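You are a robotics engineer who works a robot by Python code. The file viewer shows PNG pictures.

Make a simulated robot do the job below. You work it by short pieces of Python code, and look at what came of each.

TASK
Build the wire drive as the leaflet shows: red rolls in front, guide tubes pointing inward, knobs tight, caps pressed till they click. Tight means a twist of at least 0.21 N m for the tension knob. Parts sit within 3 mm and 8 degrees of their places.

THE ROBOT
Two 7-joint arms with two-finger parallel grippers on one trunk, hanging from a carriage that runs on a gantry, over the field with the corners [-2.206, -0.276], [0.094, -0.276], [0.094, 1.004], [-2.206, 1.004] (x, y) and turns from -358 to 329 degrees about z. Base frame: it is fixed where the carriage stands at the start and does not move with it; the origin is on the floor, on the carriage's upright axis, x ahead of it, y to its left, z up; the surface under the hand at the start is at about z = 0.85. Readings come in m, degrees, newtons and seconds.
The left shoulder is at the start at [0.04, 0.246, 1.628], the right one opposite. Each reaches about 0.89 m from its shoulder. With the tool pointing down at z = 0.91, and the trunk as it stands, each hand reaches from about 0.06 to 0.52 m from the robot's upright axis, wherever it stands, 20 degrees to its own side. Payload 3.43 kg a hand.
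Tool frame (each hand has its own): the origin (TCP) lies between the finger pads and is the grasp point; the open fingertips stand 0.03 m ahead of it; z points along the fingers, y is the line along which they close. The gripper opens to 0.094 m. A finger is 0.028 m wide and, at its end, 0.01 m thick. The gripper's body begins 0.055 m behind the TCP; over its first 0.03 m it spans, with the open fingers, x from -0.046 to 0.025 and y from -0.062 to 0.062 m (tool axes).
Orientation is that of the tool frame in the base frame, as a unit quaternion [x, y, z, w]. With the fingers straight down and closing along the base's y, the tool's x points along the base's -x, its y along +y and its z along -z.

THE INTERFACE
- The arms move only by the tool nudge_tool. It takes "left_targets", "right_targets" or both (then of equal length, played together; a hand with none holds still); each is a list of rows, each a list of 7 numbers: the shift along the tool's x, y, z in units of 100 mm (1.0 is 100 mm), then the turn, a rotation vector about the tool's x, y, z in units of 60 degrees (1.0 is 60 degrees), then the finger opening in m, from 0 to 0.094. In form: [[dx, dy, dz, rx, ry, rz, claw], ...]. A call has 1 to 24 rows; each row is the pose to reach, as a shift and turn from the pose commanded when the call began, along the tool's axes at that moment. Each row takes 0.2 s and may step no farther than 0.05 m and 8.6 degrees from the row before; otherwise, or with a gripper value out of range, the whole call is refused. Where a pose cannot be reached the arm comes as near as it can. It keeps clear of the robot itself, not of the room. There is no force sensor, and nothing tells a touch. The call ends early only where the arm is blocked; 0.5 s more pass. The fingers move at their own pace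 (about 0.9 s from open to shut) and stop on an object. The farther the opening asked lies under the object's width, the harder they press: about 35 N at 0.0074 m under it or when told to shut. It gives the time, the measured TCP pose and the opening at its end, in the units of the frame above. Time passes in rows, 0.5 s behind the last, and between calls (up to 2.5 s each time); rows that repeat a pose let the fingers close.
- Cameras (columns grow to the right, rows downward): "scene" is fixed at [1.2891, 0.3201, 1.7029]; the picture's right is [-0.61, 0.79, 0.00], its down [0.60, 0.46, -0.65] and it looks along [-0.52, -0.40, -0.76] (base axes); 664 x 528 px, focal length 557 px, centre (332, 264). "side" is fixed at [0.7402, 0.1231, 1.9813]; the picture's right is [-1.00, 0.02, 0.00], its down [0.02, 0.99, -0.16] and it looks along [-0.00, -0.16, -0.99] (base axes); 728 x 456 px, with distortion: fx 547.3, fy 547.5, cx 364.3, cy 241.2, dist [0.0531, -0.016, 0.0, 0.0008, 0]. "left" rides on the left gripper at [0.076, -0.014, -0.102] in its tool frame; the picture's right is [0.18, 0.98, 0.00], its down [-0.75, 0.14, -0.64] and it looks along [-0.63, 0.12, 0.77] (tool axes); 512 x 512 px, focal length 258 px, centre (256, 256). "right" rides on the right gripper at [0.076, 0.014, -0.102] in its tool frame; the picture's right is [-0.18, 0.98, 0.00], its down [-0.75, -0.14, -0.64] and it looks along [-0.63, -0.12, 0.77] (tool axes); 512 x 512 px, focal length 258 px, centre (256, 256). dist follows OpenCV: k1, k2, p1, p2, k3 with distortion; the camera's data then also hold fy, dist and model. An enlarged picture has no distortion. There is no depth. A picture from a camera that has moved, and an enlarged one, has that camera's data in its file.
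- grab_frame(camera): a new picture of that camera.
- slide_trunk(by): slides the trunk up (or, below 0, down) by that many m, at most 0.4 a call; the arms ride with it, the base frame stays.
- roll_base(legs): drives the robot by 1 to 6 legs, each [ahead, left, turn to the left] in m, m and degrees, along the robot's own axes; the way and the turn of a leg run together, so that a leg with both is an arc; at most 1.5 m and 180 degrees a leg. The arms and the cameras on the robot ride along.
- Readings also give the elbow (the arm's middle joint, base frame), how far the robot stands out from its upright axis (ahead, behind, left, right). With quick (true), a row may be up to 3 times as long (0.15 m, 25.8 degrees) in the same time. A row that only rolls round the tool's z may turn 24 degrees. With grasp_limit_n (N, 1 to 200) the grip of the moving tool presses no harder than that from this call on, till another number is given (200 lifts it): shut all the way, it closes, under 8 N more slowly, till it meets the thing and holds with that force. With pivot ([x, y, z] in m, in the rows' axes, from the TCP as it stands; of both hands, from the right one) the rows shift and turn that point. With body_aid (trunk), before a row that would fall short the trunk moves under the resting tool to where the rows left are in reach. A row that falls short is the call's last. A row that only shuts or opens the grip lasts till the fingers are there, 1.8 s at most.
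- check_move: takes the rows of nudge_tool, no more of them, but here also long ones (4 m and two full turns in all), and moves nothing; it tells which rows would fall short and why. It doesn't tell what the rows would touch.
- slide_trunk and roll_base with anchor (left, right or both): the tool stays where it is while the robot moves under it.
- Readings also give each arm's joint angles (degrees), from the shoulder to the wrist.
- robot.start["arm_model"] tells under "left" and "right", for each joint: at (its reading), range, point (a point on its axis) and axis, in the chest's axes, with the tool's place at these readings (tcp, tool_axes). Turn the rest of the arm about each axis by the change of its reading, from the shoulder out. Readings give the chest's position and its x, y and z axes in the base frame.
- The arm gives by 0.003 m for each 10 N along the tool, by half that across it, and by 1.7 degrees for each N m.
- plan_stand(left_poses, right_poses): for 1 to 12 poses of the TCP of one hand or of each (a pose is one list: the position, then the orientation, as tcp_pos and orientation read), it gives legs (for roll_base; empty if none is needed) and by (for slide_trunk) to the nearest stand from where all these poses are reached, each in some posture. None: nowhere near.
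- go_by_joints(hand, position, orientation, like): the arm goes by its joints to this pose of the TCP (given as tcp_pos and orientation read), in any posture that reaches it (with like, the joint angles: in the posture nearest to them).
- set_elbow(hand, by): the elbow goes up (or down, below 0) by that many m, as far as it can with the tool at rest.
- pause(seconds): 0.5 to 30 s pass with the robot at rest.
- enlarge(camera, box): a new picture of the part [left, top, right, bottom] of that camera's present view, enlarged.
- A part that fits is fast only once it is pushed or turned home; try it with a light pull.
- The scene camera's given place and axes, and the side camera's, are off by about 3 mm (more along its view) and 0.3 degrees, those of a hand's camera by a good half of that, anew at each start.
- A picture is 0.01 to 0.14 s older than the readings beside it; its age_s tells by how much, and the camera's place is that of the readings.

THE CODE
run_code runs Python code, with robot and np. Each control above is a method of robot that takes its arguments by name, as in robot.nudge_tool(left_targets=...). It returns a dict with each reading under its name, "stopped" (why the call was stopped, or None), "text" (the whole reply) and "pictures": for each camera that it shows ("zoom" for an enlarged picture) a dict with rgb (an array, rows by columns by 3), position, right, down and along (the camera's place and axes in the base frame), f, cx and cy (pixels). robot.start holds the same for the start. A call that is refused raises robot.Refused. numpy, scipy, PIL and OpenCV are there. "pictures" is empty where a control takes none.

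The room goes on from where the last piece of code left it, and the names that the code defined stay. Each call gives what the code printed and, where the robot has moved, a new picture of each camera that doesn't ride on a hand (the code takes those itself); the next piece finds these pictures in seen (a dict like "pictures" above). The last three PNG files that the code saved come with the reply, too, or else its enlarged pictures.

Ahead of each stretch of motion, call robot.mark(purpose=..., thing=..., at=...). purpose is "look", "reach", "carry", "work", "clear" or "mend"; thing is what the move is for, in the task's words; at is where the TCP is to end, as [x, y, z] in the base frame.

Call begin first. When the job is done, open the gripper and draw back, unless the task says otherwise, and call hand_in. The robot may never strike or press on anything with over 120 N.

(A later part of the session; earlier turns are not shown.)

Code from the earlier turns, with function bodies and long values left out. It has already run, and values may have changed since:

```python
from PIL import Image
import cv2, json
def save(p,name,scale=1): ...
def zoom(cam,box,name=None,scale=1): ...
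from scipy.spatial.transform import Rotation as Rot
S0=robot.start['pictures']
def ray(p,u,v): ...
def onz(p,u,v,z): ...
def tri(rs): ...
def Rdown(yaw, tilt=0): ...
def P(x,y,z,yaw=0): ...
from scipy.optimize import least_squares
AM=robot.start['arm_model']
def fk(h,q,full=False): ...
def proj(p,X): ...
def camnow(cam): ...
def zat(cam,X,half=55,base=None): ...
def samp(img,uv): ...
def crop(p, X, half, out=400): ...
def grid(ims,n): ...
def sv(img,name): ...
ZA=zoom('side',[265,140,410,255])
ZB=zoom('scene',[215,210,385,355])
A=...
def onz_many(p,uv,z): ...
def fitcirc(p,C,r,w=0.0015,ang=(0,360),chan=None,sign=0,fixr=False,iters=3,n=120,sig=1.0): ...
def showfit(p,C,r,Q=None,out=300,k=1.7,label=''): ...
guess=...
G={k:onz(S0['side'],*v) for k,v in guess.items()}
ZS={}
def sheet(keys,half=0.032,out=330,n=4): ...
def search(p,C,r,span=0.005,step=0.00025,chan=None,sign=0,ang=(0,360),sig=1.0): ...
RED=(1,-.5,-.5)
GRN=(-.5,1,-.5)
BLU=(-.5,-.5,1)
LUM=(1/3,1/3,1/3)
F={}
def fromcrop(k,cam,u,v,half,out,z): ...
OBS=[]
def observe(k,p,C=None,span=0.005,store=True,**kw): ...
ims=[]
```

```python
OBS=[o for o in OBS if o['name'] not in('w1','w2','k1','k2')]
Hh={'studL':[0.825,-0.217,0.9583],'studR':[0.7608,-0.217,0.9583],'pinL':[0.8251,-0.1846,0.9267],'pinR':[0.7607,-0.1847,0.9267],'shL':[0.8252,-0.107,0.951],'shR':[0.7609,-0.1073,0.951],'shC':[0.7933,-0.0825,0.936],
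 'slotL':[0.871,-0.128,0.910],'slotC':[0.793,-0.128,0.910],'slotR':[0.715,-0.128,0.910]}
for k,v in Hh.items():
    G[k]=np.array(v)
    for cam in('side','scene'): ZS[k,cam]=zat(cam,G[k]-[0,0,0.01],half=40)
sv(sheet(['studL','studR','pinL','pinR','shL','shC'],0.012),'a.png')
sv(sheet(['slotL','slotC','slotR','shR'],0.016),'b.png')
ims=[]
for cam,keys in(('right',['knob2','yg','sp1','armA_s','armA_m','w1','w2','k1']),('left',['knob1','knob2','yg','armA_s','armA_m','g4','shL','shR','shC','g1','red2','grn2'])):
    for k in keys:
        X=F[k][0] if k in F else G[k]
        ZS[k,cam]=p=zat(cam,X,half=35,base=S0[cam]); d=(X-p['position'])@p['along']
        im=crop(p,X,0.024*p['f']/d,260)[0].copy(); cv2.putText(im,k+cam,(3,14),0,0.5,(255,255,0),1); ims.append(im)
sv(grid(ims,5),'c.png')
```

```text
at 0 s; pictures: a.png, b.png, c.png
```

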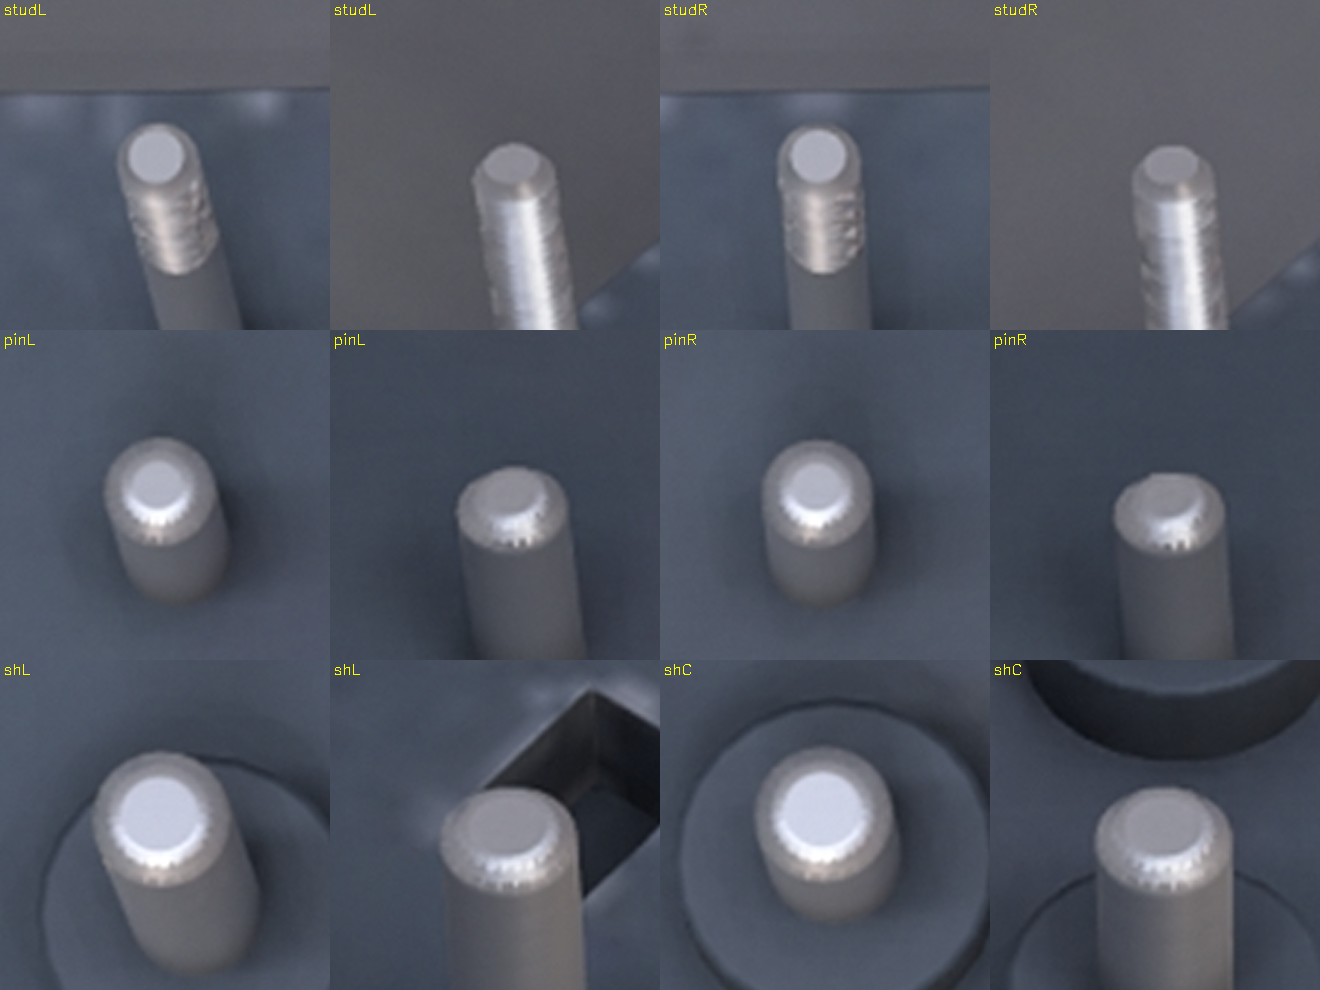

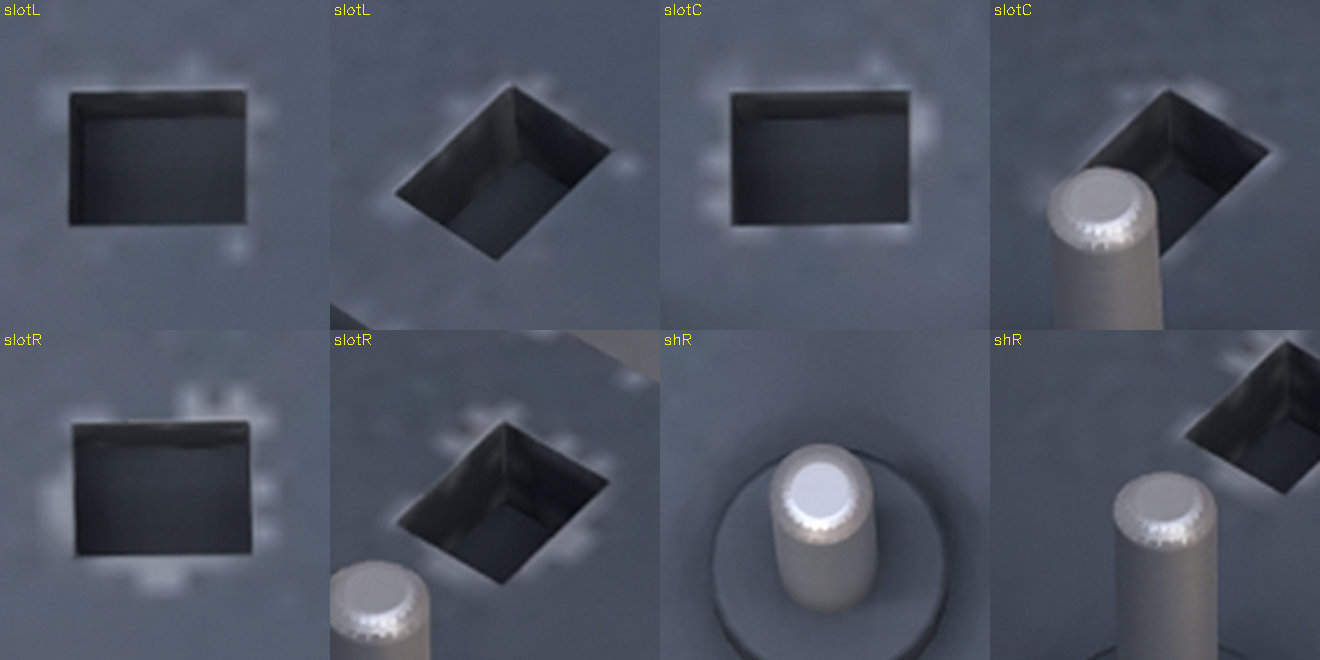

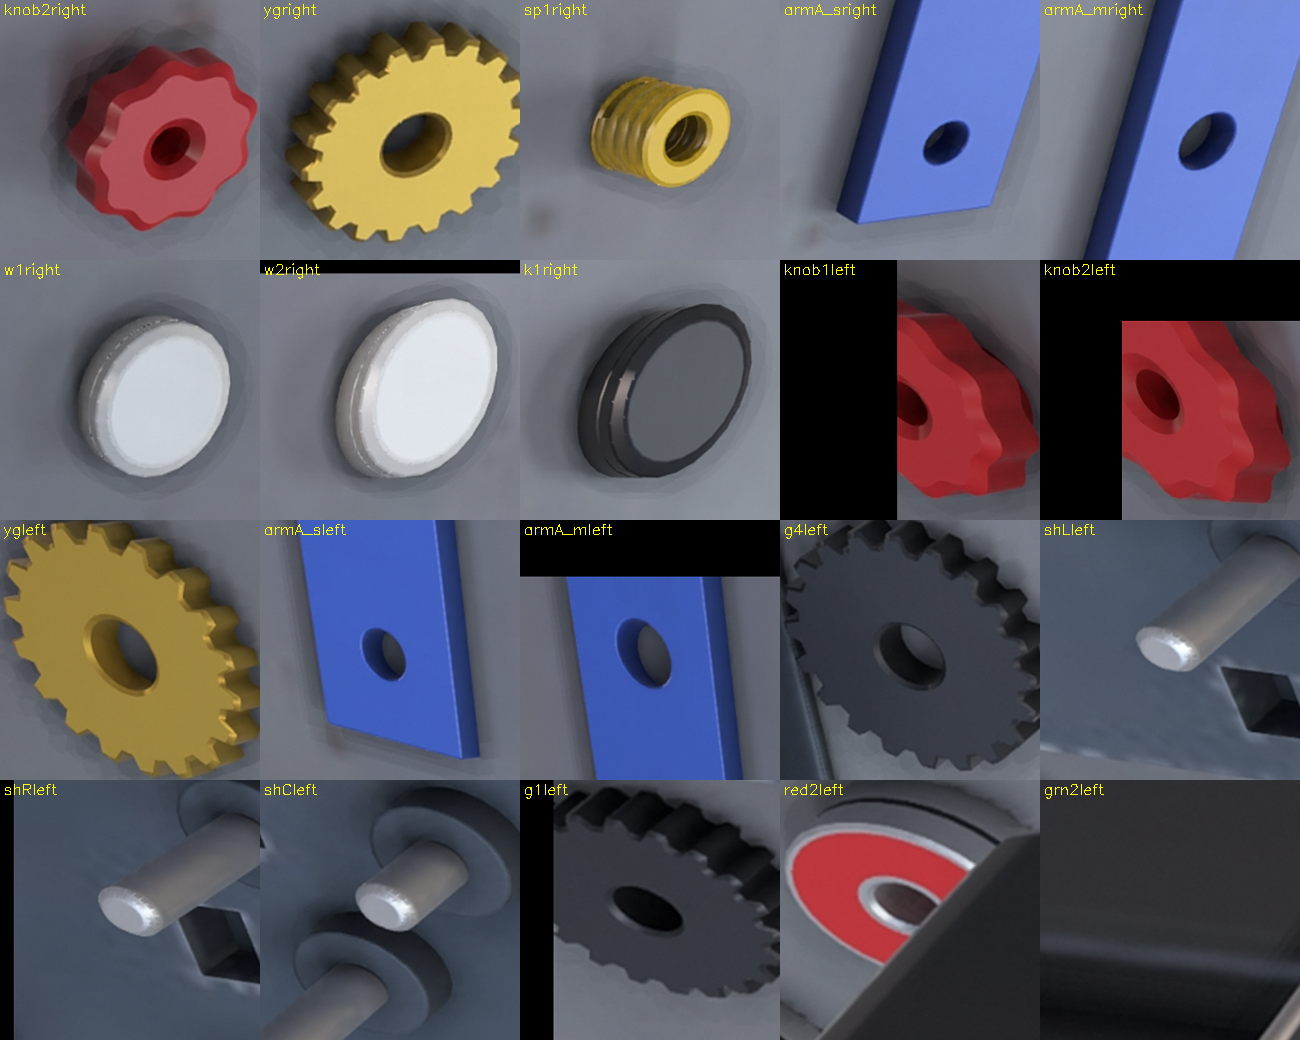

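```python
for k,r,dz in(('studL',.002,0),('studR',.002,0),('pinL',.004,-.002),('pinR',.004,-.002),('shL',.005,-.002),('shR',.005,-.002),('shC',.005,-.002)):
    F[k]=[G[k]+[0,0,dz],r,LUM,-1]
ims=[]
for k in('studL','studR','pinL','pinR','shL','shR','shC'):
    for cam in('side','scene'):
        o,im=observe(k,ZS[k,cam],span=0.003,fixr=True,w=0.0005); ims.append(im); print(k,cam,o['C'],round(o['r']*1000,2),round(o['e'],3))
for cam,keys in(('right',['knob2','yg','sp1','armA_s','armA_m']),('left',['yg','armA_s','armA_m','g4','shL','shR','shC','g1'])):
    for k in keys:
        o,im=observe(k,ZS[k,cam],C=F[k][0]+[0.003,0.006,0],span=0.006,fixr=True,w=0.0006,**({'ang':(60,240)} if k[:2]=='sh' else {})); ims.append(im); print(k,cam,o['C'],round(o['r']*1000,2),round(o['e'],3))
sv(grid(ims,7),'a.png')
```

```text
studL side [ 0.8256 -0.2177  0.9583] 2.0 0.04
studL scene [ 0.8241 -0.2161  0.9583] 2.0 0.053
studR side [ 0.7613 -0.2177  0.9583] 2.0 0.036
studR scene [ 0.7601 -0.2161  0.9583] 2.0 0.043
pinL side [ 0.8256 -0.1855  0.9247] 4.0 0.048
pinL scene [ 0.8242 -0.184   0.9247] 4.0 0.068
pinR side [ 0.7613 -0.1854  0.9247] 4.0 0.075
pinR scene [ 0.7601 -0.184   0.9247] 4.0 0.059
shL side [ 0.8256 -0.1079  0.949 ] 5.0 0.047
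shL scene [ 0.8244 -0.1064  0.949 ] 5.0 0.078
shR side [ 0.7613 -0.1078  0.949 ] 5.0 0.049
shR scene [ 0.7605 -0.1064  0.949 ] 5.0 0.077
shC side [ 0.7935 -0.0837  0.934 ] 5.0 0.067
shC scene [ 0.7927 -0.0821  0.934 ] 5.0 0.071
knob2 right [ 0.5595 -0.0871  0.864 ] 5.4 0.099
yg right [ 0.6231 -0.0548  0.857 ] 6.3 0.047
sp1 right [ 0.4864 -0.0613  0.87  ] 3.7 0.101
armA_s right [0.5723 0.0037 0.854 ] 3.7 0.055
armA_m right [0.5399 0.0053 0.854 ] 4.6 0.034
yg left [ 0.6203 -0.0604  0.857 ] 6.3 0.14
armA_s left [ 0.5695 -0.0045  0.854 ] 3.7 0.038
armA_m left [ 0.5373 -0.003   0.854 ] 4.6 0.03
g4 left [ 0.724  -0.0306  0.857 ] 6.3 0.053
shL left [ 0.8303 -0.1059  0.949 ] 5.0 0.127
shR left [ 0.7658 -0.106   0.949 ] 5.0 0.15
shC left [ 0.7942 -0.0835  0.934 ] 5.0 0.06
g1 left [ 0.9794 -0.2632  0.857 ] 6.3 0.183
at 0 s; pictures: a.png
```

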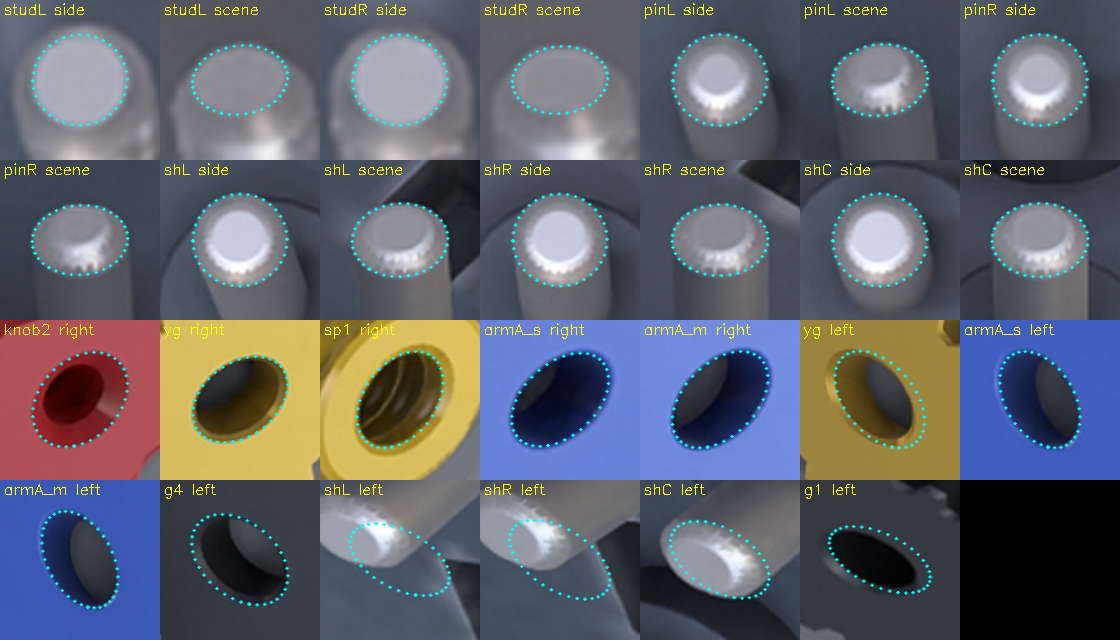

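```python
OBS=[o for o in OBS if not(o['cam']=='left' and o['name'] in('yg','shL','shR','g1'))]
for o in OBS: o['view']=o['cam']+'0'
CAMS=['side','scene','left','right']
CORR={c:np.zeros(6) for c in CAMS}; VCORR={}
def fixg(g,c,v=None):
    # correction in the camera's own axes: shift (m), turn (rad)
    R=np.c_[g['right'],g['down'],g['along']]; U,_,Vt=np.linalg.svd(R); R=U@Vt
    pos=np.array(g['position'])+R@c[:3]; R=R@Rot.from_rotvec(c[3:]).as_matrix()
    if v is not None: pos=pos+v[:3]; R=Rot.from_rotvec(v[3:]).as_matrix()@R
    h=dict(g); h.update(position=pos,right=R[:,0],down=R[:,1],along=R[:,2]); return h
def cal(p,view=None):
    h=fixg(p,CORR[p['cam']],VCORR.get(view)); h['raw']={a:b for a,b in p.items() if a!='rgb'}; return h
SAME=[('red1','red2','grn1','grn2'),('grey1','grey2'),('g1','g2','g3','g4'),('knob1','knob2'),('sp1','sp2'),('armA_s','armA_m','armB_s','armB_m'),('studL','studR'),('pinL','pinR'),('shL','shR')]
PT={k:np.array(v[0],float) for k,v in F.items()}
def BA(sp=0.0004,sr=0.03,verbose=True,extra=None):
    names=sorted({o['name'] for o in OBS}); views=sorted({o['view'] for o in OBS if o['cam'] in('left','right')})
    x0=np.concatenate([CORR[c] for c in CAMS]+[VCORR.get(v,np.zeros(6)) for v in views]+[PT[n] for n in names])
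    nv=24+6*len(views)
    def un(x): return {c:x[6*i:6*i+6] for i,c in enumerate(CAMS)},{v:x[24+6*i:30+6*i] for i,v in enumerate(views)},{n:x[nv+3*i:nv+3*i+3] for i,n in enumerate(names)}
    loc=[]
    for o in OBS:
        g=o['g']; loc.append(np.array([(o['uv'][0]-g['cx'])/g['f'],(o['uv'][1]-g['cy'])/g['f']]))
    def res(x,raw=False):
        c,v,X=un(x); r=[]; cache={}
        for o,l in zip(OBS,loc):
            if o['view'] not in cache: cache[o['view']]=fixg(o['g'],c[o['cam']],v.get(o['view']))
            g=cache[o['view']]; d=X[o['name']]-g['position']; z=d@g['along']
            r.append((np.array([d@g['right'],d@g['down']])-l*z)/(1e-3 if raw else o.get('s',0.00008)))
        if raw: return r
        for cam in CAMS:
            k=1 if cam in('side','scene') else 0.55
            r.append(c[cam]/(k*np.array([.002,.002,.004]+[np.radians(.2)]*3)))
        for w in views: r.append(v[w]/np.array([sp]*3+[np.radians(sr)]*3))
        for grp in SAME:
            zz=np.array([X[n][2] for n in grp if n in X]); r.append((zz-zz.mean())/0.00005)
        if extra: r.append(extra(c,v,X))
        return np.concatenate(r)
    o=least_squares(res,x0,loss='soft_l1',f_scale=2,x_scale=1e-3)
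    c,v,X=un(o.x); CORR.update(c);VCORR.update(v);PT.update(X)
    sd=np.sqrt(np.diag(np.linalg.pinv(o.jac.T@o.jac))); cs,vs,Xs=un(sd)
    if verbose:
        for k in CAMS: print(k,(c[k][:3]*1000).round(2),np.degrees(c[k][3:]).round(3),'+-',(cs[k][:3]*1000).round(2),np.degrees(cs[k][3:]).round(3))
        for k in views: print(' view',k,(v[k][:3]*1000).round(2),np.degrees(v[k][3:]).round(3))
        if verbose>1:
            for n in names: print(n,X[n],(Xs[n]*1000).round(2))
        rr=res(o.x,True); print('rms mm',np.sqrt(np.mean(np.square(rr))).round(3),[(q['name'],q['view'],e.round(2)) for q,e in zip(OBS,rr) if abs(e).max()>0.2])
BA(verbose=2)
```

```text
side [-0.79  1.95  3.11] [ 0.035  0.085 -0.021] +- [1.2  1.24 2.05] [0.063 0.052 0.071]
scene [-0.14 -0.18  0.46] [0.123 0.053 0.068] +- [1.28 1.35 2.24] [0.035 0.053 0.06 ]
left [-0.07  0.38 -2.07] [-0.152  0.078  0.105] +- [0.93 0.96 1.37] [0.107 0.093 0.091]
right [-0.38 -0.31  0.55] [ 0.018 -0.057 -0.124] +- [1.   0.94 1.37] [0.09  0.082 0.099]
 view left0 [-0.   -0.01  0.08] [ 0.01  -0.008 -0.002]
 view right0 [-0.03 -0.05 -0.04] [-0.008  0.003  0.004]
armA_m [ 0.5372 -0.0002  0.8594] [1.07 0.92 1.69]
armA_s [ 0.569  -0.0016  0.8594] [1.06 0.92 1.69]
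armB_m [ 0.3217 -0.2139  0.8594] [1.33 1.15 1.69]
armB_s [ 0.3009 -0.1897  0.8594] [1.35 1.13 1.69]
g1 [ 0.9778 -0.2608  0.8617] [1.49 1.18 1.66]
g2 [ 0.9024 -0.2795  0.8617] [1.38 1.18 1.66]
g3 [0.8136 0.0016 0.8617] [1.19 0.92 1.65]
g4 [ 0.7224 -0.0278  0.8617] [1.11 0.91 1.66]
grey1 [ 1.1473 -0.0581  0.8657] [1.76 1.1  1.63]
grey2 [ 0.9777 -0.0869  0.8657] [1.44 1.01 1.63]
grn1 [ 1.0616 -0.2463  0.8655] [1.63 1.2  1.64]
grn2 [ 1.0616 -0.1764  0.8655] [1.61 1.12 1.64]
knob1 [ 0.6227 -0.1244  0.8736] [1.08 0.95 1.64]
knob2 [ 0.555  -0.0926  0.8736] [1.07 0.93 1.64]
pinL [ 0.8242 -0.1822  0.9298] [1.22 1.   1.56]
pinR [ 0.7604 -0.1822  0.9298] [1.15 0.99 1.56]
red1 [ 1.1542 -0.2356  0.8655] [1.81 1.24 1.64]
red2 [ 1.0012 -0.1878  0.8655] [1.5  1.1  1.64]
shC [ 0.7924 -0.0814  0.9378] [1.16 0.91 1.54]
shL [ 0.8243 -0.1053  0.9533] [1.19 0.93 1.52]
shR [ 0.7604 -0.1053  0.9533] [1.13 0.92 1.52]
sp1 [ 0.4847 -0.0654  0.8749] [1.09 0.94 1.65]
sp2 [ 0.6302 -0.4432  0.8749] [1.23 1.45 1.65]
studL [ 0.8242 -0.2141  0.9634] [1.22 1.03 1.52]
studR [ 0.7604 -0.2141  0.9634] [1.16 1.02 1.52]
yg [ 0.6196 -0.0588  0.8617] [1.07 0.91 1.67]
rms mm 0.037 [('g4', 'left0', array([ 0.25, -0.01]))]
at 0 s; pictures: none, as the robot has not moved
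```

```python
ZH1=zoom('scene',[515,70,664,225],'a.png',1.8)
ZH2=zoom('scene',[295,0,405,88],'b.png',1.6)
ZH3=zoom('side',[430,340,620,456],'c.png',1.6)
```

```text
at 0 s; pictures: a.png, b.png, c.png
```

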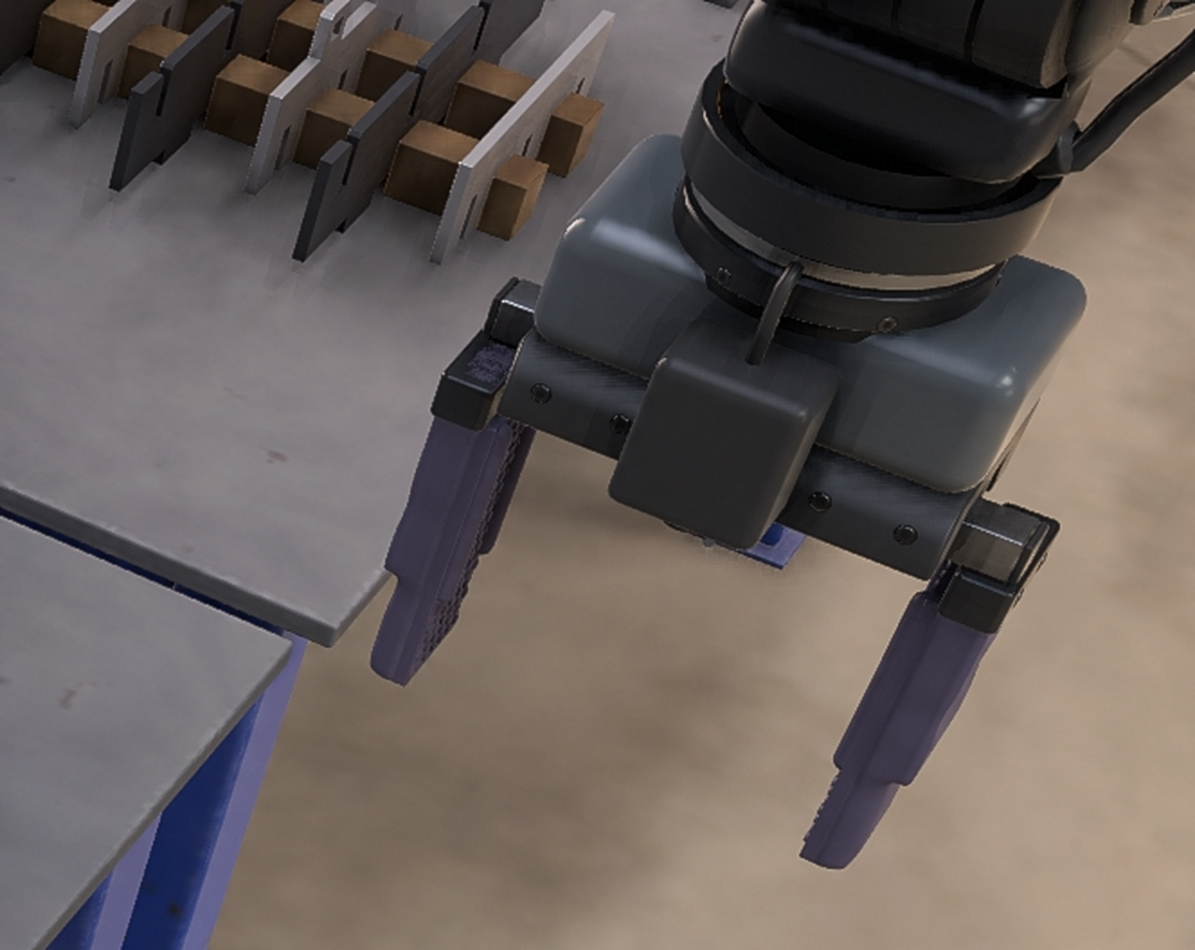

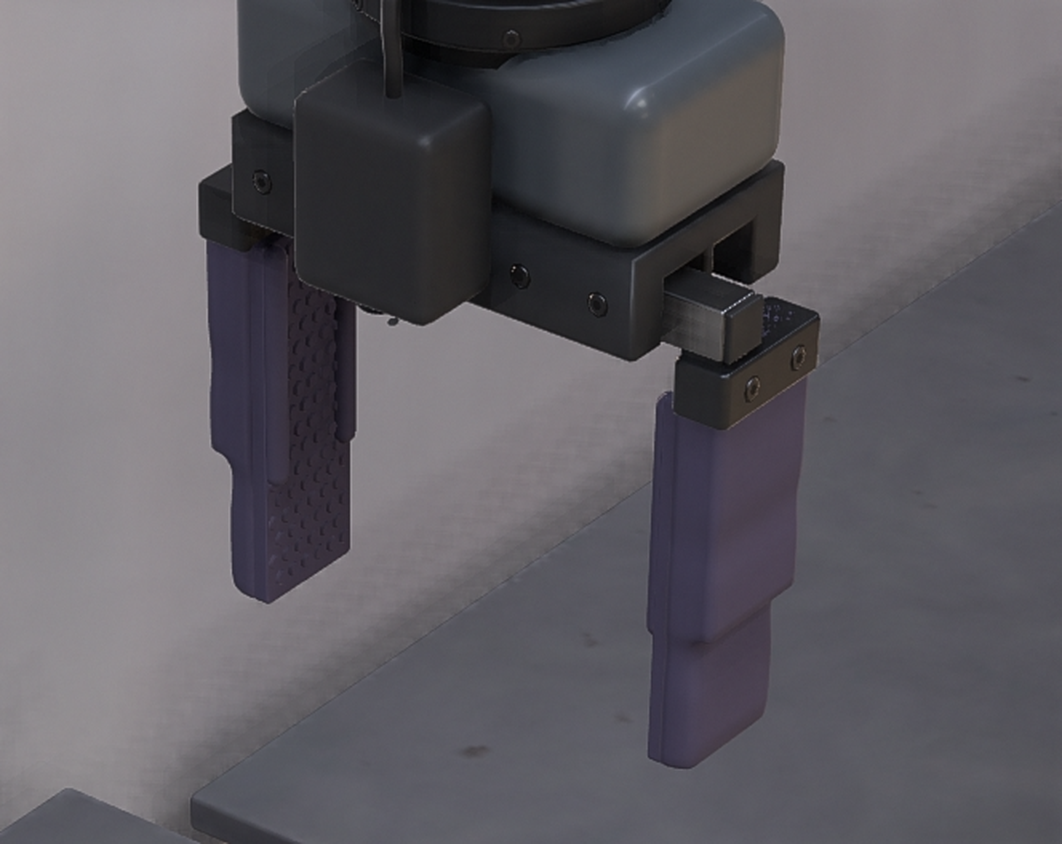

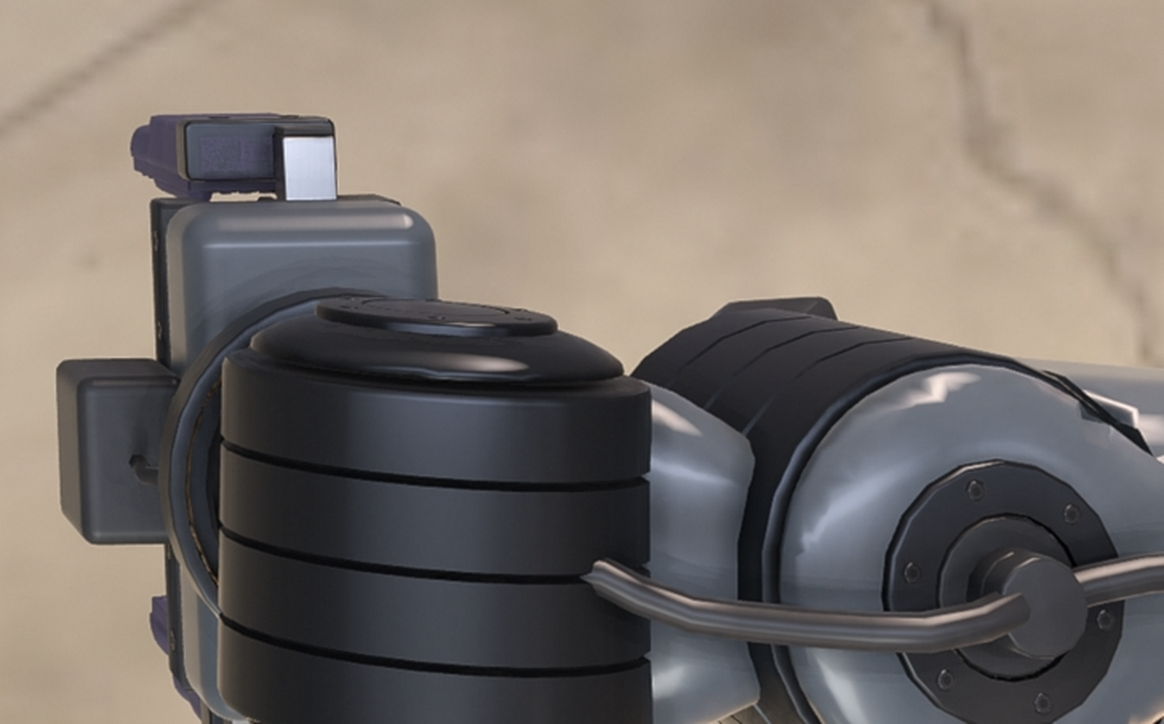

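```python
ZH2['cam']='scene'; p=cal(ZH2); T=np.array(robot.start['right_tcp_pos'])
def onplane(p,u,v,X0,n):
    o,d=ray(p,u,v); n=np.array(n,float); return o+d*((X0-o)@n)/(d@n)
for nm,(u,v) in dict(tipA=(268,602),tipB=(349,551),rimA=(280,485),rimB=(352,440)).items():
    print(nm,(onplane(p,u/1.6,v/1.6,T+[0,-0.047,0],[0,1,0])-T)*1000)
for nm,(u,v) in dict(tipin=(648,757),tipout=(692,765),belowstep=(693,650),step=(705,640),stepin=(647,630),top=(716,430),fartipout=(233,585),farstepin=(230,460),farstep=(212,448)).items():
    for xx in (0.012,0.015): print(nm,(onplane(p,u/1.6,v/1.6,T+[xx,0,0],[1,0,0])-T)*1000,end=' ')
    print()
za=zoom('left',[20,150,200,330],'a.png',2); zb=zoom('left',[290,180,450,340],'b.png',2)
```

```text
tipA [ 14.0315 -47.     -26.7009]
tipB [-12.9571 -47.     -27.2878]
rimA [  9.655  -47.      -3.2849]
rimB [-14.0077 -47.      -3.5987]
tipin [ 12.      46.9548 -28.4603] tipin [ 15.      48.9983 -26.3093] 
tipout [ 12.      57.4726 -26.3776] tipout [ 15.      59.4764 -24.2345] 
belowstep [12.     56.3199 -2.2734] belowstep [15.     58.328  -0.2216] 
step [12.     58.9729  0.7384] step [15.     60.971   2.7788] 
stepin [12.     45.3813 -1.8754] stepin [15.     47.4308  0.1749] 
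top [12.     58.9445 43.1493] top [15.     60.9427 45.0291] 
fartipout [ 12.     -57.7665 -27.5223] fartipout [ 15.     -55.3264 -25.3749] 
farstepin [ 12.     -57.9255  -0.5326] farstepin [ 15.     -55.4848   1.5127] 
farstep [ 12.     -62.5397   0.526 ] farstep [ 15.     -60.0815   2.5672]
at 0 s; pictures: a.png, b.png
```

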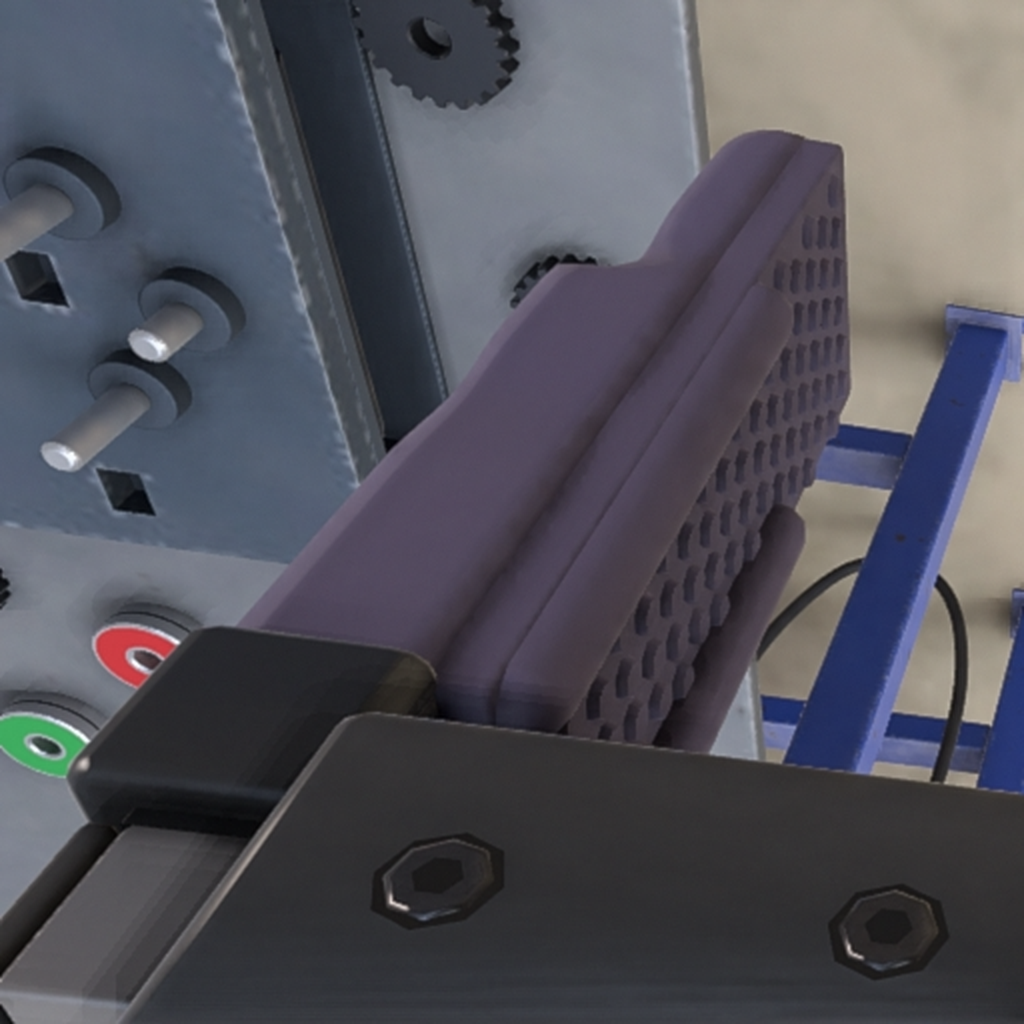

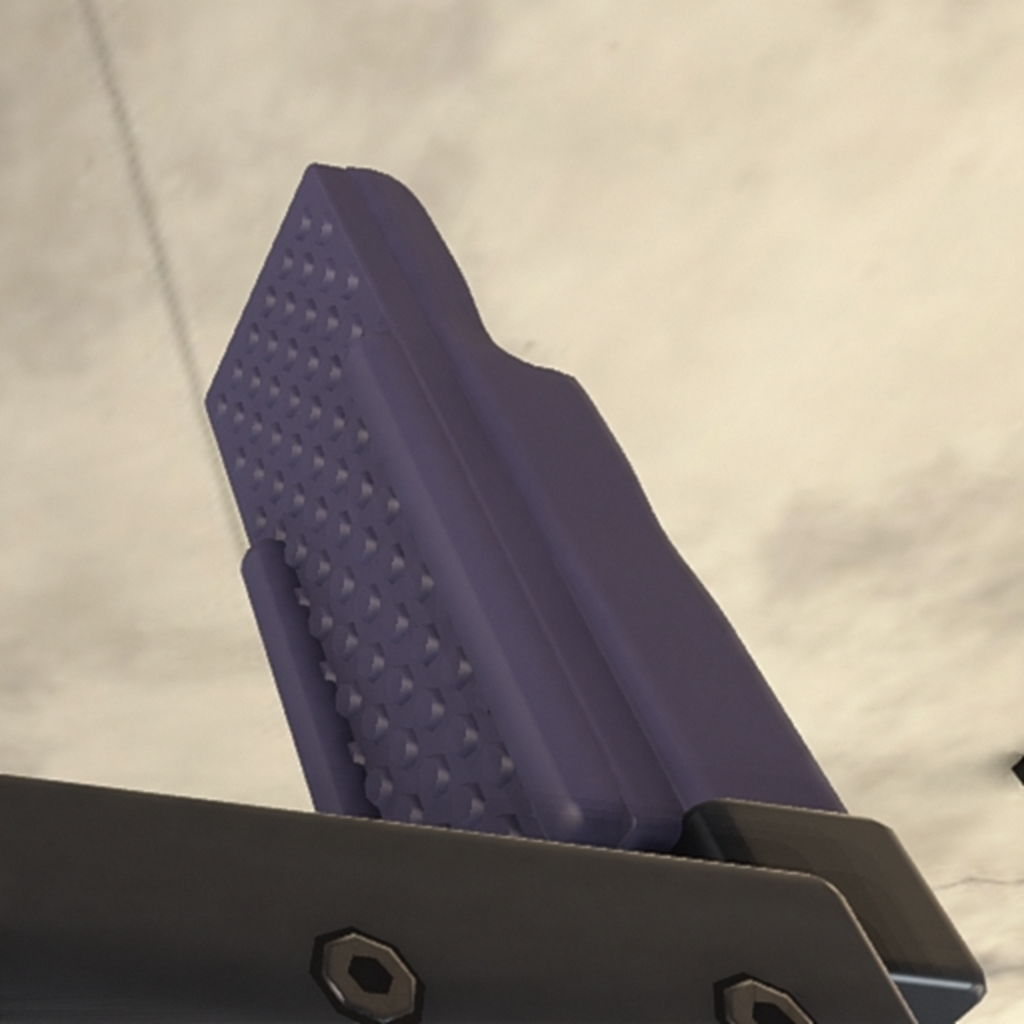

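```python
LIM=np.array(AM['right']['range'])
Z0={h:fk(h,[0]*7,True) for h in('left','right')}
def rod(a,t):
    K=np.array([[0,-a[2],a[1]],[a[2],0,-a[0]],[-a[1],a[0],0]]); return np.eye(3)+np.sin(t)*K+(1-np.cos(t))*K@K
def fk2(h,q):
    T0,R0,pp,aa=Z0[h]; R=np.eye(3);t=np.zeros(3);P_=np.zeros((7,3));A_=np.zeros((7,3))
    for i in range(7):
        P_[i]=R@pp[i]+t;A_[i]=R@aa[i]; Ri=rod(aa[i],np.radians(q[i])); t=R@(pp[i]-Ri@pp[i])+t;R=R@Ri
    return R@T0+t,R@R0,P_,A_
def tochest(st,X,R):
    Rz=rod([0,0,1],np.radians(st[2])); return Rz.T@(np.array(X)-[st[0],st[1],st[3]]),Rz.T@R
def ik(h,st,X,R,q0,iters=60,null=True):
    X,R=tochest(st,X,R); q=np.array(q0,float); mid=LIM.mean(1);half=(LIM[:,1]-LIM[:,0])/2
    for it in range(iters):
        T,Rt,P_,A_=fk2(h,q); e=np.r_[X-T,0.2*cv2.Rodrigues(R@Rt.T)[0].ravel()]
        J=np.r_[np.cross(A_,T-P_).T,0.2*A_.T]
        Ji=J.T@np.linalg.inv(J@J.T+1e-5*np.eye(6)); dq=Ji@e
        if null and it<iters-8:
            u=(q-mid)/half; dq+=(np.eye(7)-Ji@J)@(-0.25*u**5)
        dq*=min(1,0.3/max(abs(dq).max(),1e-9))
        q=np.clip(q+np.degrees(dq),LIM[:,0],LIM[:,1])
        if not null and np.linalg.norm(e)<1e-5: break
    T,Rt,P_,A_=fk2(h,q); err=np.linalg.norm(np.r_[X-T,0.2*cv2.Rodrigues(R@Rt.T)[0].ravel()])
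    Rz=rod([0,0,1],np.radians(st[2]))
    return q,err,np.minimum(q-LIM[:,0],LIM[:,1]-q).min(),Rz@P_[3]+[st[0],st[1],st[3]]
def Ry(yaw,tilt=0):
    # tilt>0: fingers lean away from the camera side (camera low)
    return (Rdown(yaw)*Rot.from_euler('y',-tilt,degrees=True)).as_matrix()
print(Ry(0,45))
qR=robot.start['right_joint angles']
poses={'armB':(.322,-.214,.885,-49),'armBput':(.76,-.182,.995,90),'armA':(.537,0,.885,0),'armAput':(.824,-.182,.995,-90),'sp1':(.485,-.065,.89,0),'sp2':(.63,-.443,.89,0),'guide':(.46,-.29,.92,0),'slotL':(.87,-.126,.97,180),'slotL2':(.87,-.126,.97,-90),
'g3':(.81,0,.885,0),'g2':(.9,-.28,.885,0),'g1':(.978,-.26,.885,0),'red2':(1.0,-.188,.885,0),'k2':(.372,-.022,.885,0),'high':(.82,-.1,1.03,0)}
for st in[(0.093,-0.15,35,1.33),(0.093,0.0,35,1.30),(0.093,0.0,50,1.30),(0.093,-0.25,45,1.30),(0.093,-0.15,65,1.2)]:
    print(st)
    for k,v in poses.items():
        q,e,m,el=ik('right',st,v[:3],Ry(v[3]),qR); print('  ',k,q.round(0),round(e,4),round(m),el.round(2))
```

```text
[[-0.7071  0.      0.7071]
 [ 0.      1.      0.    ]
 [-0.7071  0.     -0.7071]]
(0.093, -0.15, 35, 1.33)
   armB [-32.  39. -42. 142.  34. -94. 105.] 0.0 2 [ 0.27 -0.56  1.08]
   armBput [  26.    8.   17.   91.   -2. -115.  -73.] 0.0155 0 [ 0.44 -0.27  1.04]
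   armA [   8.    1.  -20.  100.   12. -108.   44.] 0.0 7 [ 0.33 -0.28  1.  ]
   armAput [  35.   15.    9.   74.   17. -112.   93.] 0.0 3 [ 0.49 -0.28  1.08]
   sp1 [  -5.    6.  -21.  116.   13. -110.   44.] 0.0 5 [ 0.28 -0.35  0.99]
   sp2 [  -1.    1.   51.  110.    5. -109.  -20.] 0.0 6 [ 0.29 -0.35  0.99]
   guide [ -35.    9.    5.  140.   33. -109.    5.] 0.0 4 [ 0.16 -0.47  1.04]
   slotL [  61.   21.    7.   25.  -64.  -86. -103.] 0.0 20 [ 0.58 -0.26  1.21]
   slotL2 [ 51.  12.   3.  45.  37. -98.  77.] 0.0 17 [ 0.53 -0.23  1.15]
   g3 [ 51.   6.   2.  33. -21. -84.  50.] 0.0 29 [ 0.52 -0.2   1.14]
   g2 [ 46.  26.  20.  33. -21. -84.  24.] 0.0 31 [ 0.55 -0.32  1.14]
   g1 [ 53.  27.  18.  24.  -0. -81.   6.] 0.072 22 [ 0.57 -0.32  1.17]
   red2 [ 55.  23.  14.  24.  -0. -82.  12.] 0.1017 22 [ 0.57 -0.29  1.18]
   k2 [  -6.    9.  -40.  118.    9. -108.   67.] 0.0 7 [ 0.28 -0.36  0.99]
   high [  43.    8.    9.   70.   -0. -114.   23.] 0.0 1 [ 0.5  -0.23  1.1 ]
(0.093, 0.0, 35, 1.3)
   armB [-63.  -4.  -2. 144.  66. -87.  15.] 0.0606 0 [ 0.02 -0.32  1.12]
   armBput [  22.   14.   34.   98.   -3. -115.  -89.] 0.0453 0 [ 0.44 -0.17  1.01]
   armA [  -8.    7.   -6.  122.   15. -114.   27.] 0.0 1 [ 0.28 -0.22  0.96]
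   armAput [  30.   21.   27.   82.    7. -115.   85.] 0.0148 0 [ 0.49 -0.19  1.04]
   sp1 [ -23.   10.   -3.  134.   22. -112.   22.] 0.0 3 [ 0.22 -0.28  0.98]
   sp2 [   4.   11.   71.  100.   -2. -112.  -35.] 0.0 3 [ 0.35 -0.24  0.98]
   guide [ -32.   -5.   39.  141.   38. -115.  -36.] 0.0107 0 [ 0.13 -0.26  1.  ]
   slotL [  47.   19.   40.   56.  -56. -112. -132.] 0.0 3 [ 0.54 -0.14  1.1 ]
   slotL2 [  39.   21.   17.   65.   16. -109.   83.] 0.0 6 [ 0.52 -0.16  1.08]
   g3 [  32.    9.   17.   68.  -11. -102.   27.] 0.0 13 [ 0.47 -0.11  1.03]
   g2 [ 42.  36.  32.  35. -27. -88.  15.] 0.0 27 [ 0.55 -0.24  1.12]
   g1 [ 63.  42.  18.   2.  -0. -73.  -6.] 0.0716 0 [ 0.59 -0.24  1.22]
   red2 [ 66.  37.  14.   2.  -0. -74.  -0.] 0.0872 0 [ 0.6  -0.21  1.22]
   k2 [ -29.   21.  -26.  141.   15. -107.   53.] 0.0 3 [ 0.22 -0.34  1.01]
   high [  36.   16.   22.   84.   -0. -115.    8.] 0.0349 0 [ 0.5  -0.15  1.06]
(0.093, 0.0, 50, 1.3)
   armB [-54. -23.  24. 144.  84. -92. -31.] 0.0708 0 [ 0.06 -0.23  1.09]
   armBput [  13.   16.   56.  107.   -3. -115.  -95.] 0.0603 0 [ 0.46 -0.14  0.99]
   armA [ -21.    6.    9.  131.   24. -112.   21.] 0.0 3 [ 0.28 -0.23  0.98]
   armAput [  17.   25.   51.   92.    4. -115.   82.] 0.0334 0 [ 0.5  -0.15  1.02]
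   sp1 [ -37.    7.    8.  141.   37. -108.   12.] 0.0 3 [ 0.23 -0.3   1.01]
   sp2 [  -3.   12.   92.   99.    6. -112.  -48.] 0.0 3 [ 0.38 -0.21  0.98]
   guide [ -32.  -18.   61.  140.   47. -115.  -55.] 0.0139 0 [ 0.14 -0.2   1.01]
   slotL [  35.   23.   61.   74.  -47. -115. -148.] 0.0152 0 [ 0.55 -0.09  1.06]
   slotL2 [  23.   27.   41.   79.    9. -114.   84.] 0.0 1 [ 0.53 -0.13  1.04]
   g3 [  20.   13.   35.   83.   -5. -107.   17.] 0.0 8 [ 0.47 -0.08  1.  ]
   g2 [ 21.  38.  61.  52. -20. -96.   2.] 0.0 19 [ 0.55 -0.2   1.07]
   g1 [ 39.  52.  44.  19.  -0. -81. -11.] 0.0397 17 [ 0.61 -0.2   1.16]
   red2 [ 43.  48.  38.  19.  -1. -81.  -4.] 0.0564 17 [ 0.62 -0.17  1.16]
   k2 [-45.  26. -19. 144.  27. -98.  55.] 0.0274 0 [ 0.29 -0.37  1.06]
   high [  23.   23.   42.   95.   -0. -115.    3.] 0.0597 0 [ 0.51 -0.12  1.03]
(0.093, -0.25, 45, 1.3)
   armB [ -18.   33.  -48.  141.   25. -106.  126.] 0.0 3 [ 0.36 -0.56  1.01]
   armBput [  27.   10.   18.   94.    0. -115.  -65.] 0.037 0 [ 0.47 -0.32  1.02]
   armA [  15.   -0.  -19.   96.   14. -111.   50.] 0.0 4 [ 0.37 -0.31  0.98]
   armAput [  35.   17.   12.   78.   16. -115.  102.] 0.0091 0 [ 0.52 -0.32  1.05]
   sp1 [   3.    5.  -21.  113.   14. -114.   54.] 0.0 1 [ 0.34 -0.37  0.96]
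   sp2 [  -9.   -0.   46.  120.   14. -115.  -14.] 0.0 0 [ 0.29 -0.43  0.96]
   guide [ -32.   14.   -2.  144.   27. -114.   29.] 0.004 0 [ 0.25 -0.56  1.  ]
   slotL [ 61.  23.  16.  28. -69. -94. -94.] 0.0 15 [ 0.6  -0.29  1.18]
   slotL2 [  51.   16.    2.   49.   36. -104.   86.] 0.0 11 [ 0.55 -0.27  1.12]
   g3 [ 54.   8.   5.  33. -14. -87.  51.] 0.0 28 [ 0.53 -0.23  1.13]
   g2 [ 38.  24.  30.  51. -20. -95.  27.] 0.0 20 [ 0.55 -0.35  1.08]
   g1 [ 67.  33.  13.   2.  -0. -73.  11.] 0.0386 0 [ 0.62 -0.34  1.22]
   red2 [ 56.  27.  17.  24.  -0. -84.  17.] 0.0831 22 [ 0.6  -0.33  1.16]
   k2 [   4.    4.  -39.  112.   14. -113.   72.] 0.0 2 [ 0.33 -0.36  0.96]
   high [  45.   11.   11.   71.    0. -115.   29.] 0.0073 0 [ 0.53 -0.27  1.09]
(0.093, -0.15, 65, 1.2)
   armB [-21.  78. -87. 144.  75. -78.  70.] 0.3009 0 [ 0.61 -0.39  1.11]
   armBput [  18.   25.   57.  118.   -3. -115.  -84.] 0.1593 0 [ 0.53 -0.19  0.92]
   armA [  -5.    7.   13.  136.   11. -115.   45.] 0.0884 0 [ 0.37 -0.24  0.86]
   armAput [  19.   32.   54.  102.    2. -115.   93.] 0.1172 0 [ 0.56 -0.21  0.95]
   sp1 [ -22.    9.   10.  144.   18. -115.   44.] 0.0695 0 [ 0.35 -0.33  0.88]
   sp2 [  -5.    8.  100.  123.    5. -115.  -39.] 0.0821 0 [ 0.39 -0.28  0.87]
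   guide [ -54.  -21.   47.  144.   50. -115.  -25.] 0.1534 0 [ 0.14 -0.4   0.99]
   slotL [  36.   27.   58.   87.  -27. -115. -155.] 0.0778 0 [ 0.57 -0.13  0.97]
   slotL2 [  24.   33.   46.   89.    4. -115.   97.] 0.0679 0 [ 0.57 -0.18  0.96]
   g3 [  24.   19.   36.   90.    0. -115.   24.] 0.0244 0 [ 0.51 -0.14  0.92]
   g2 [  14.   35.   67.   78.   -1. -115.   -5.] 0.001 0 [ 0.56 -0.24  0.95]
   g1 [  26.   48.   60.   51.  -10. -104.    5.] 0.0 11 [ 0.62 -0.24  1.02]
   red2 [ 37.  51.  48.  38. -17. -98.  17.] 0.0 17 [ 0.64 -0.21  1.06]
   k2 [ -20.   18.  -20.  144.   14. -115.   78.] 0.0609 0 [ 0.38 -0.33  0.88]
   high [  30.   32.   43.  101.   -0. -115.   14.] 0.1354 0 [ 0.58 -0.16  0.97]
at 0 s; pictures: none, as the robot has not moved
```

```python
import time,itertools
def ev(h,st,ps,q0):
    out=[]
    for v in ps:
        q,e,m,el=ik(h,st,v[:3],Ry(*v[3:]),q0,iters=30)
        m2=min(np.minimum(q-LIM[:,0],LIM[:,1]-q).min(),q[3]-20+8)
        out.append(m2 if e<5e-4 else -e*1000)
    return np.array(out)
setA=[(.537,0,.885,0),(.485,-.065,.89,0),(.63,-.443,.89,0),(.46,-.29,.92,0),(.87,-.126,.96,0),(.81,0,.885,0),(.76,-.182,1.02,90),(.824,-.182,1.02,-90),(.715,-.126,1.03,0),(.372,-.022,.885,0)]
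t0=time.time();res=[]
for yc,hd,z in itertools.product([-0.25,-0.15,-0.05],[25,40,55,70],[1.38,1.43,1.48]):
    m=ev('right',(0.093,yc,hd,z),setA,[25,15,10,80,0,-100,0]); res.append((m.min(),yc,hd,z,m.round(0)))
for r in sorted(res,key=lambda r:-r[0])[:8]: print(r)
res=[]
for yc,hd,z in itertools.product([-0.2,-0.1,0,0.1],[-25,-40,-55,-70],[1.38,1.43,1.48]):
    m=ev('left',(0.093,yc,hd,z),setA,[25,15,-10,80,0,-100,0]); res.append((m.min(),yc,hd,z,m.round(0)))
for r in sorted(res,key=lambda r:-r[0])[:8]: print(r)
print(time.time()-t0)
```

```text
(np.float64(1.274432708042724), -0.05, 40, 1.43, array([22., 24., 22.,  5., 25., 32.,  4.,  9.,  1., 26.]))
(np.float64(-2.521183648544268), -0.25, 55, 1.43, array([23., 21., 13., 15., 26., -3.,  4.,  8.,  2., 22.]))
(np.float64(-2.76565077629645), -0.15, 55, 1.43, array([22., 24., 18., -3., 22., 34.,  3.,  6.,  0., 25.]))
(np.float64(-11.98926948513132), -0.05, 25, 1.38, array([ 15.,  14.,  15.,  12.,  21.,   6.,   1.,   8., -12.,  16.]))
(np.float64(-19.10377629224826), -0.25, 70, 1.43, array([ 22.,  23.,  13., -19.,  20.,  34.,   3.,   5.,   0.,  24.]))
(np.float64(-21.748523326489988), -0.15, 40, 1.38, array([ 15.,  14.,  14.,   9.,  21.,  23.,  -7.,   3., -22.,  15.]))
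(np.float64(-23.136271205589367), -0.05, 25, 1.43, array([ 23.,  22.,  23.,  14.,  -6., -23.,   8.,  17.,   5.,  24.]))
(np.float64(-25.496127767063715), -0.25, 55, 1.38, array([ 15.,  13.,  13.,   7.,  18.,  25., -13.,   1., -25.,  14.]))
(np.float64(6.561653939271238), -0.2, -40, 1.48, array([ 7.,  7., 16., 25., 27., 35., 12., 19.,  9., 15.]))
(np.float64(0.4664519845577182), -0.1, -55, 1.48, array([ 0.,  5., 20., 25., 31., 36., 11., 17.,  8., 12.]))
(np.float64(0.15224448880164232), -0.1, -55, 1.43, array([ 5., 10., 20., 16., 22., 27.,  3.,  9.,  0.,  9.]))
(np.float64(-0.5968899891605682), 0, -70, 1.43, array([ 2., 10., 25., 16., 21., 26.,  3.,  9., -1., 12.]))
(np.float64(-6.71563645569588), -0.2, -25, 1.43, array([19., 22.,  7., 17., -7., 29., 10., 21.,  5., 14.]))
(np.float64(-6.7444939954059135), -0.1, -40, 1.43, array([17., 23., -7., 17., 28., 30.,  8., 16.,  3., 19.]))
(np.float64(-11.943420091194012), -0.2, -25, 1.38, array([ 15.,  16.,   7.,   9.,  20.,  27.,   3.,  12., -12.,  11.]))
(np.float64(-21.665006106982087), -0.1, -40, 1.38, array([ 16.,  16.,  11.,   9.,  21.,  22.,   1.,   8., -22.,  10.]))
21.756421089172363
at 0 s; pictures: none, as the robot has not moved
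```

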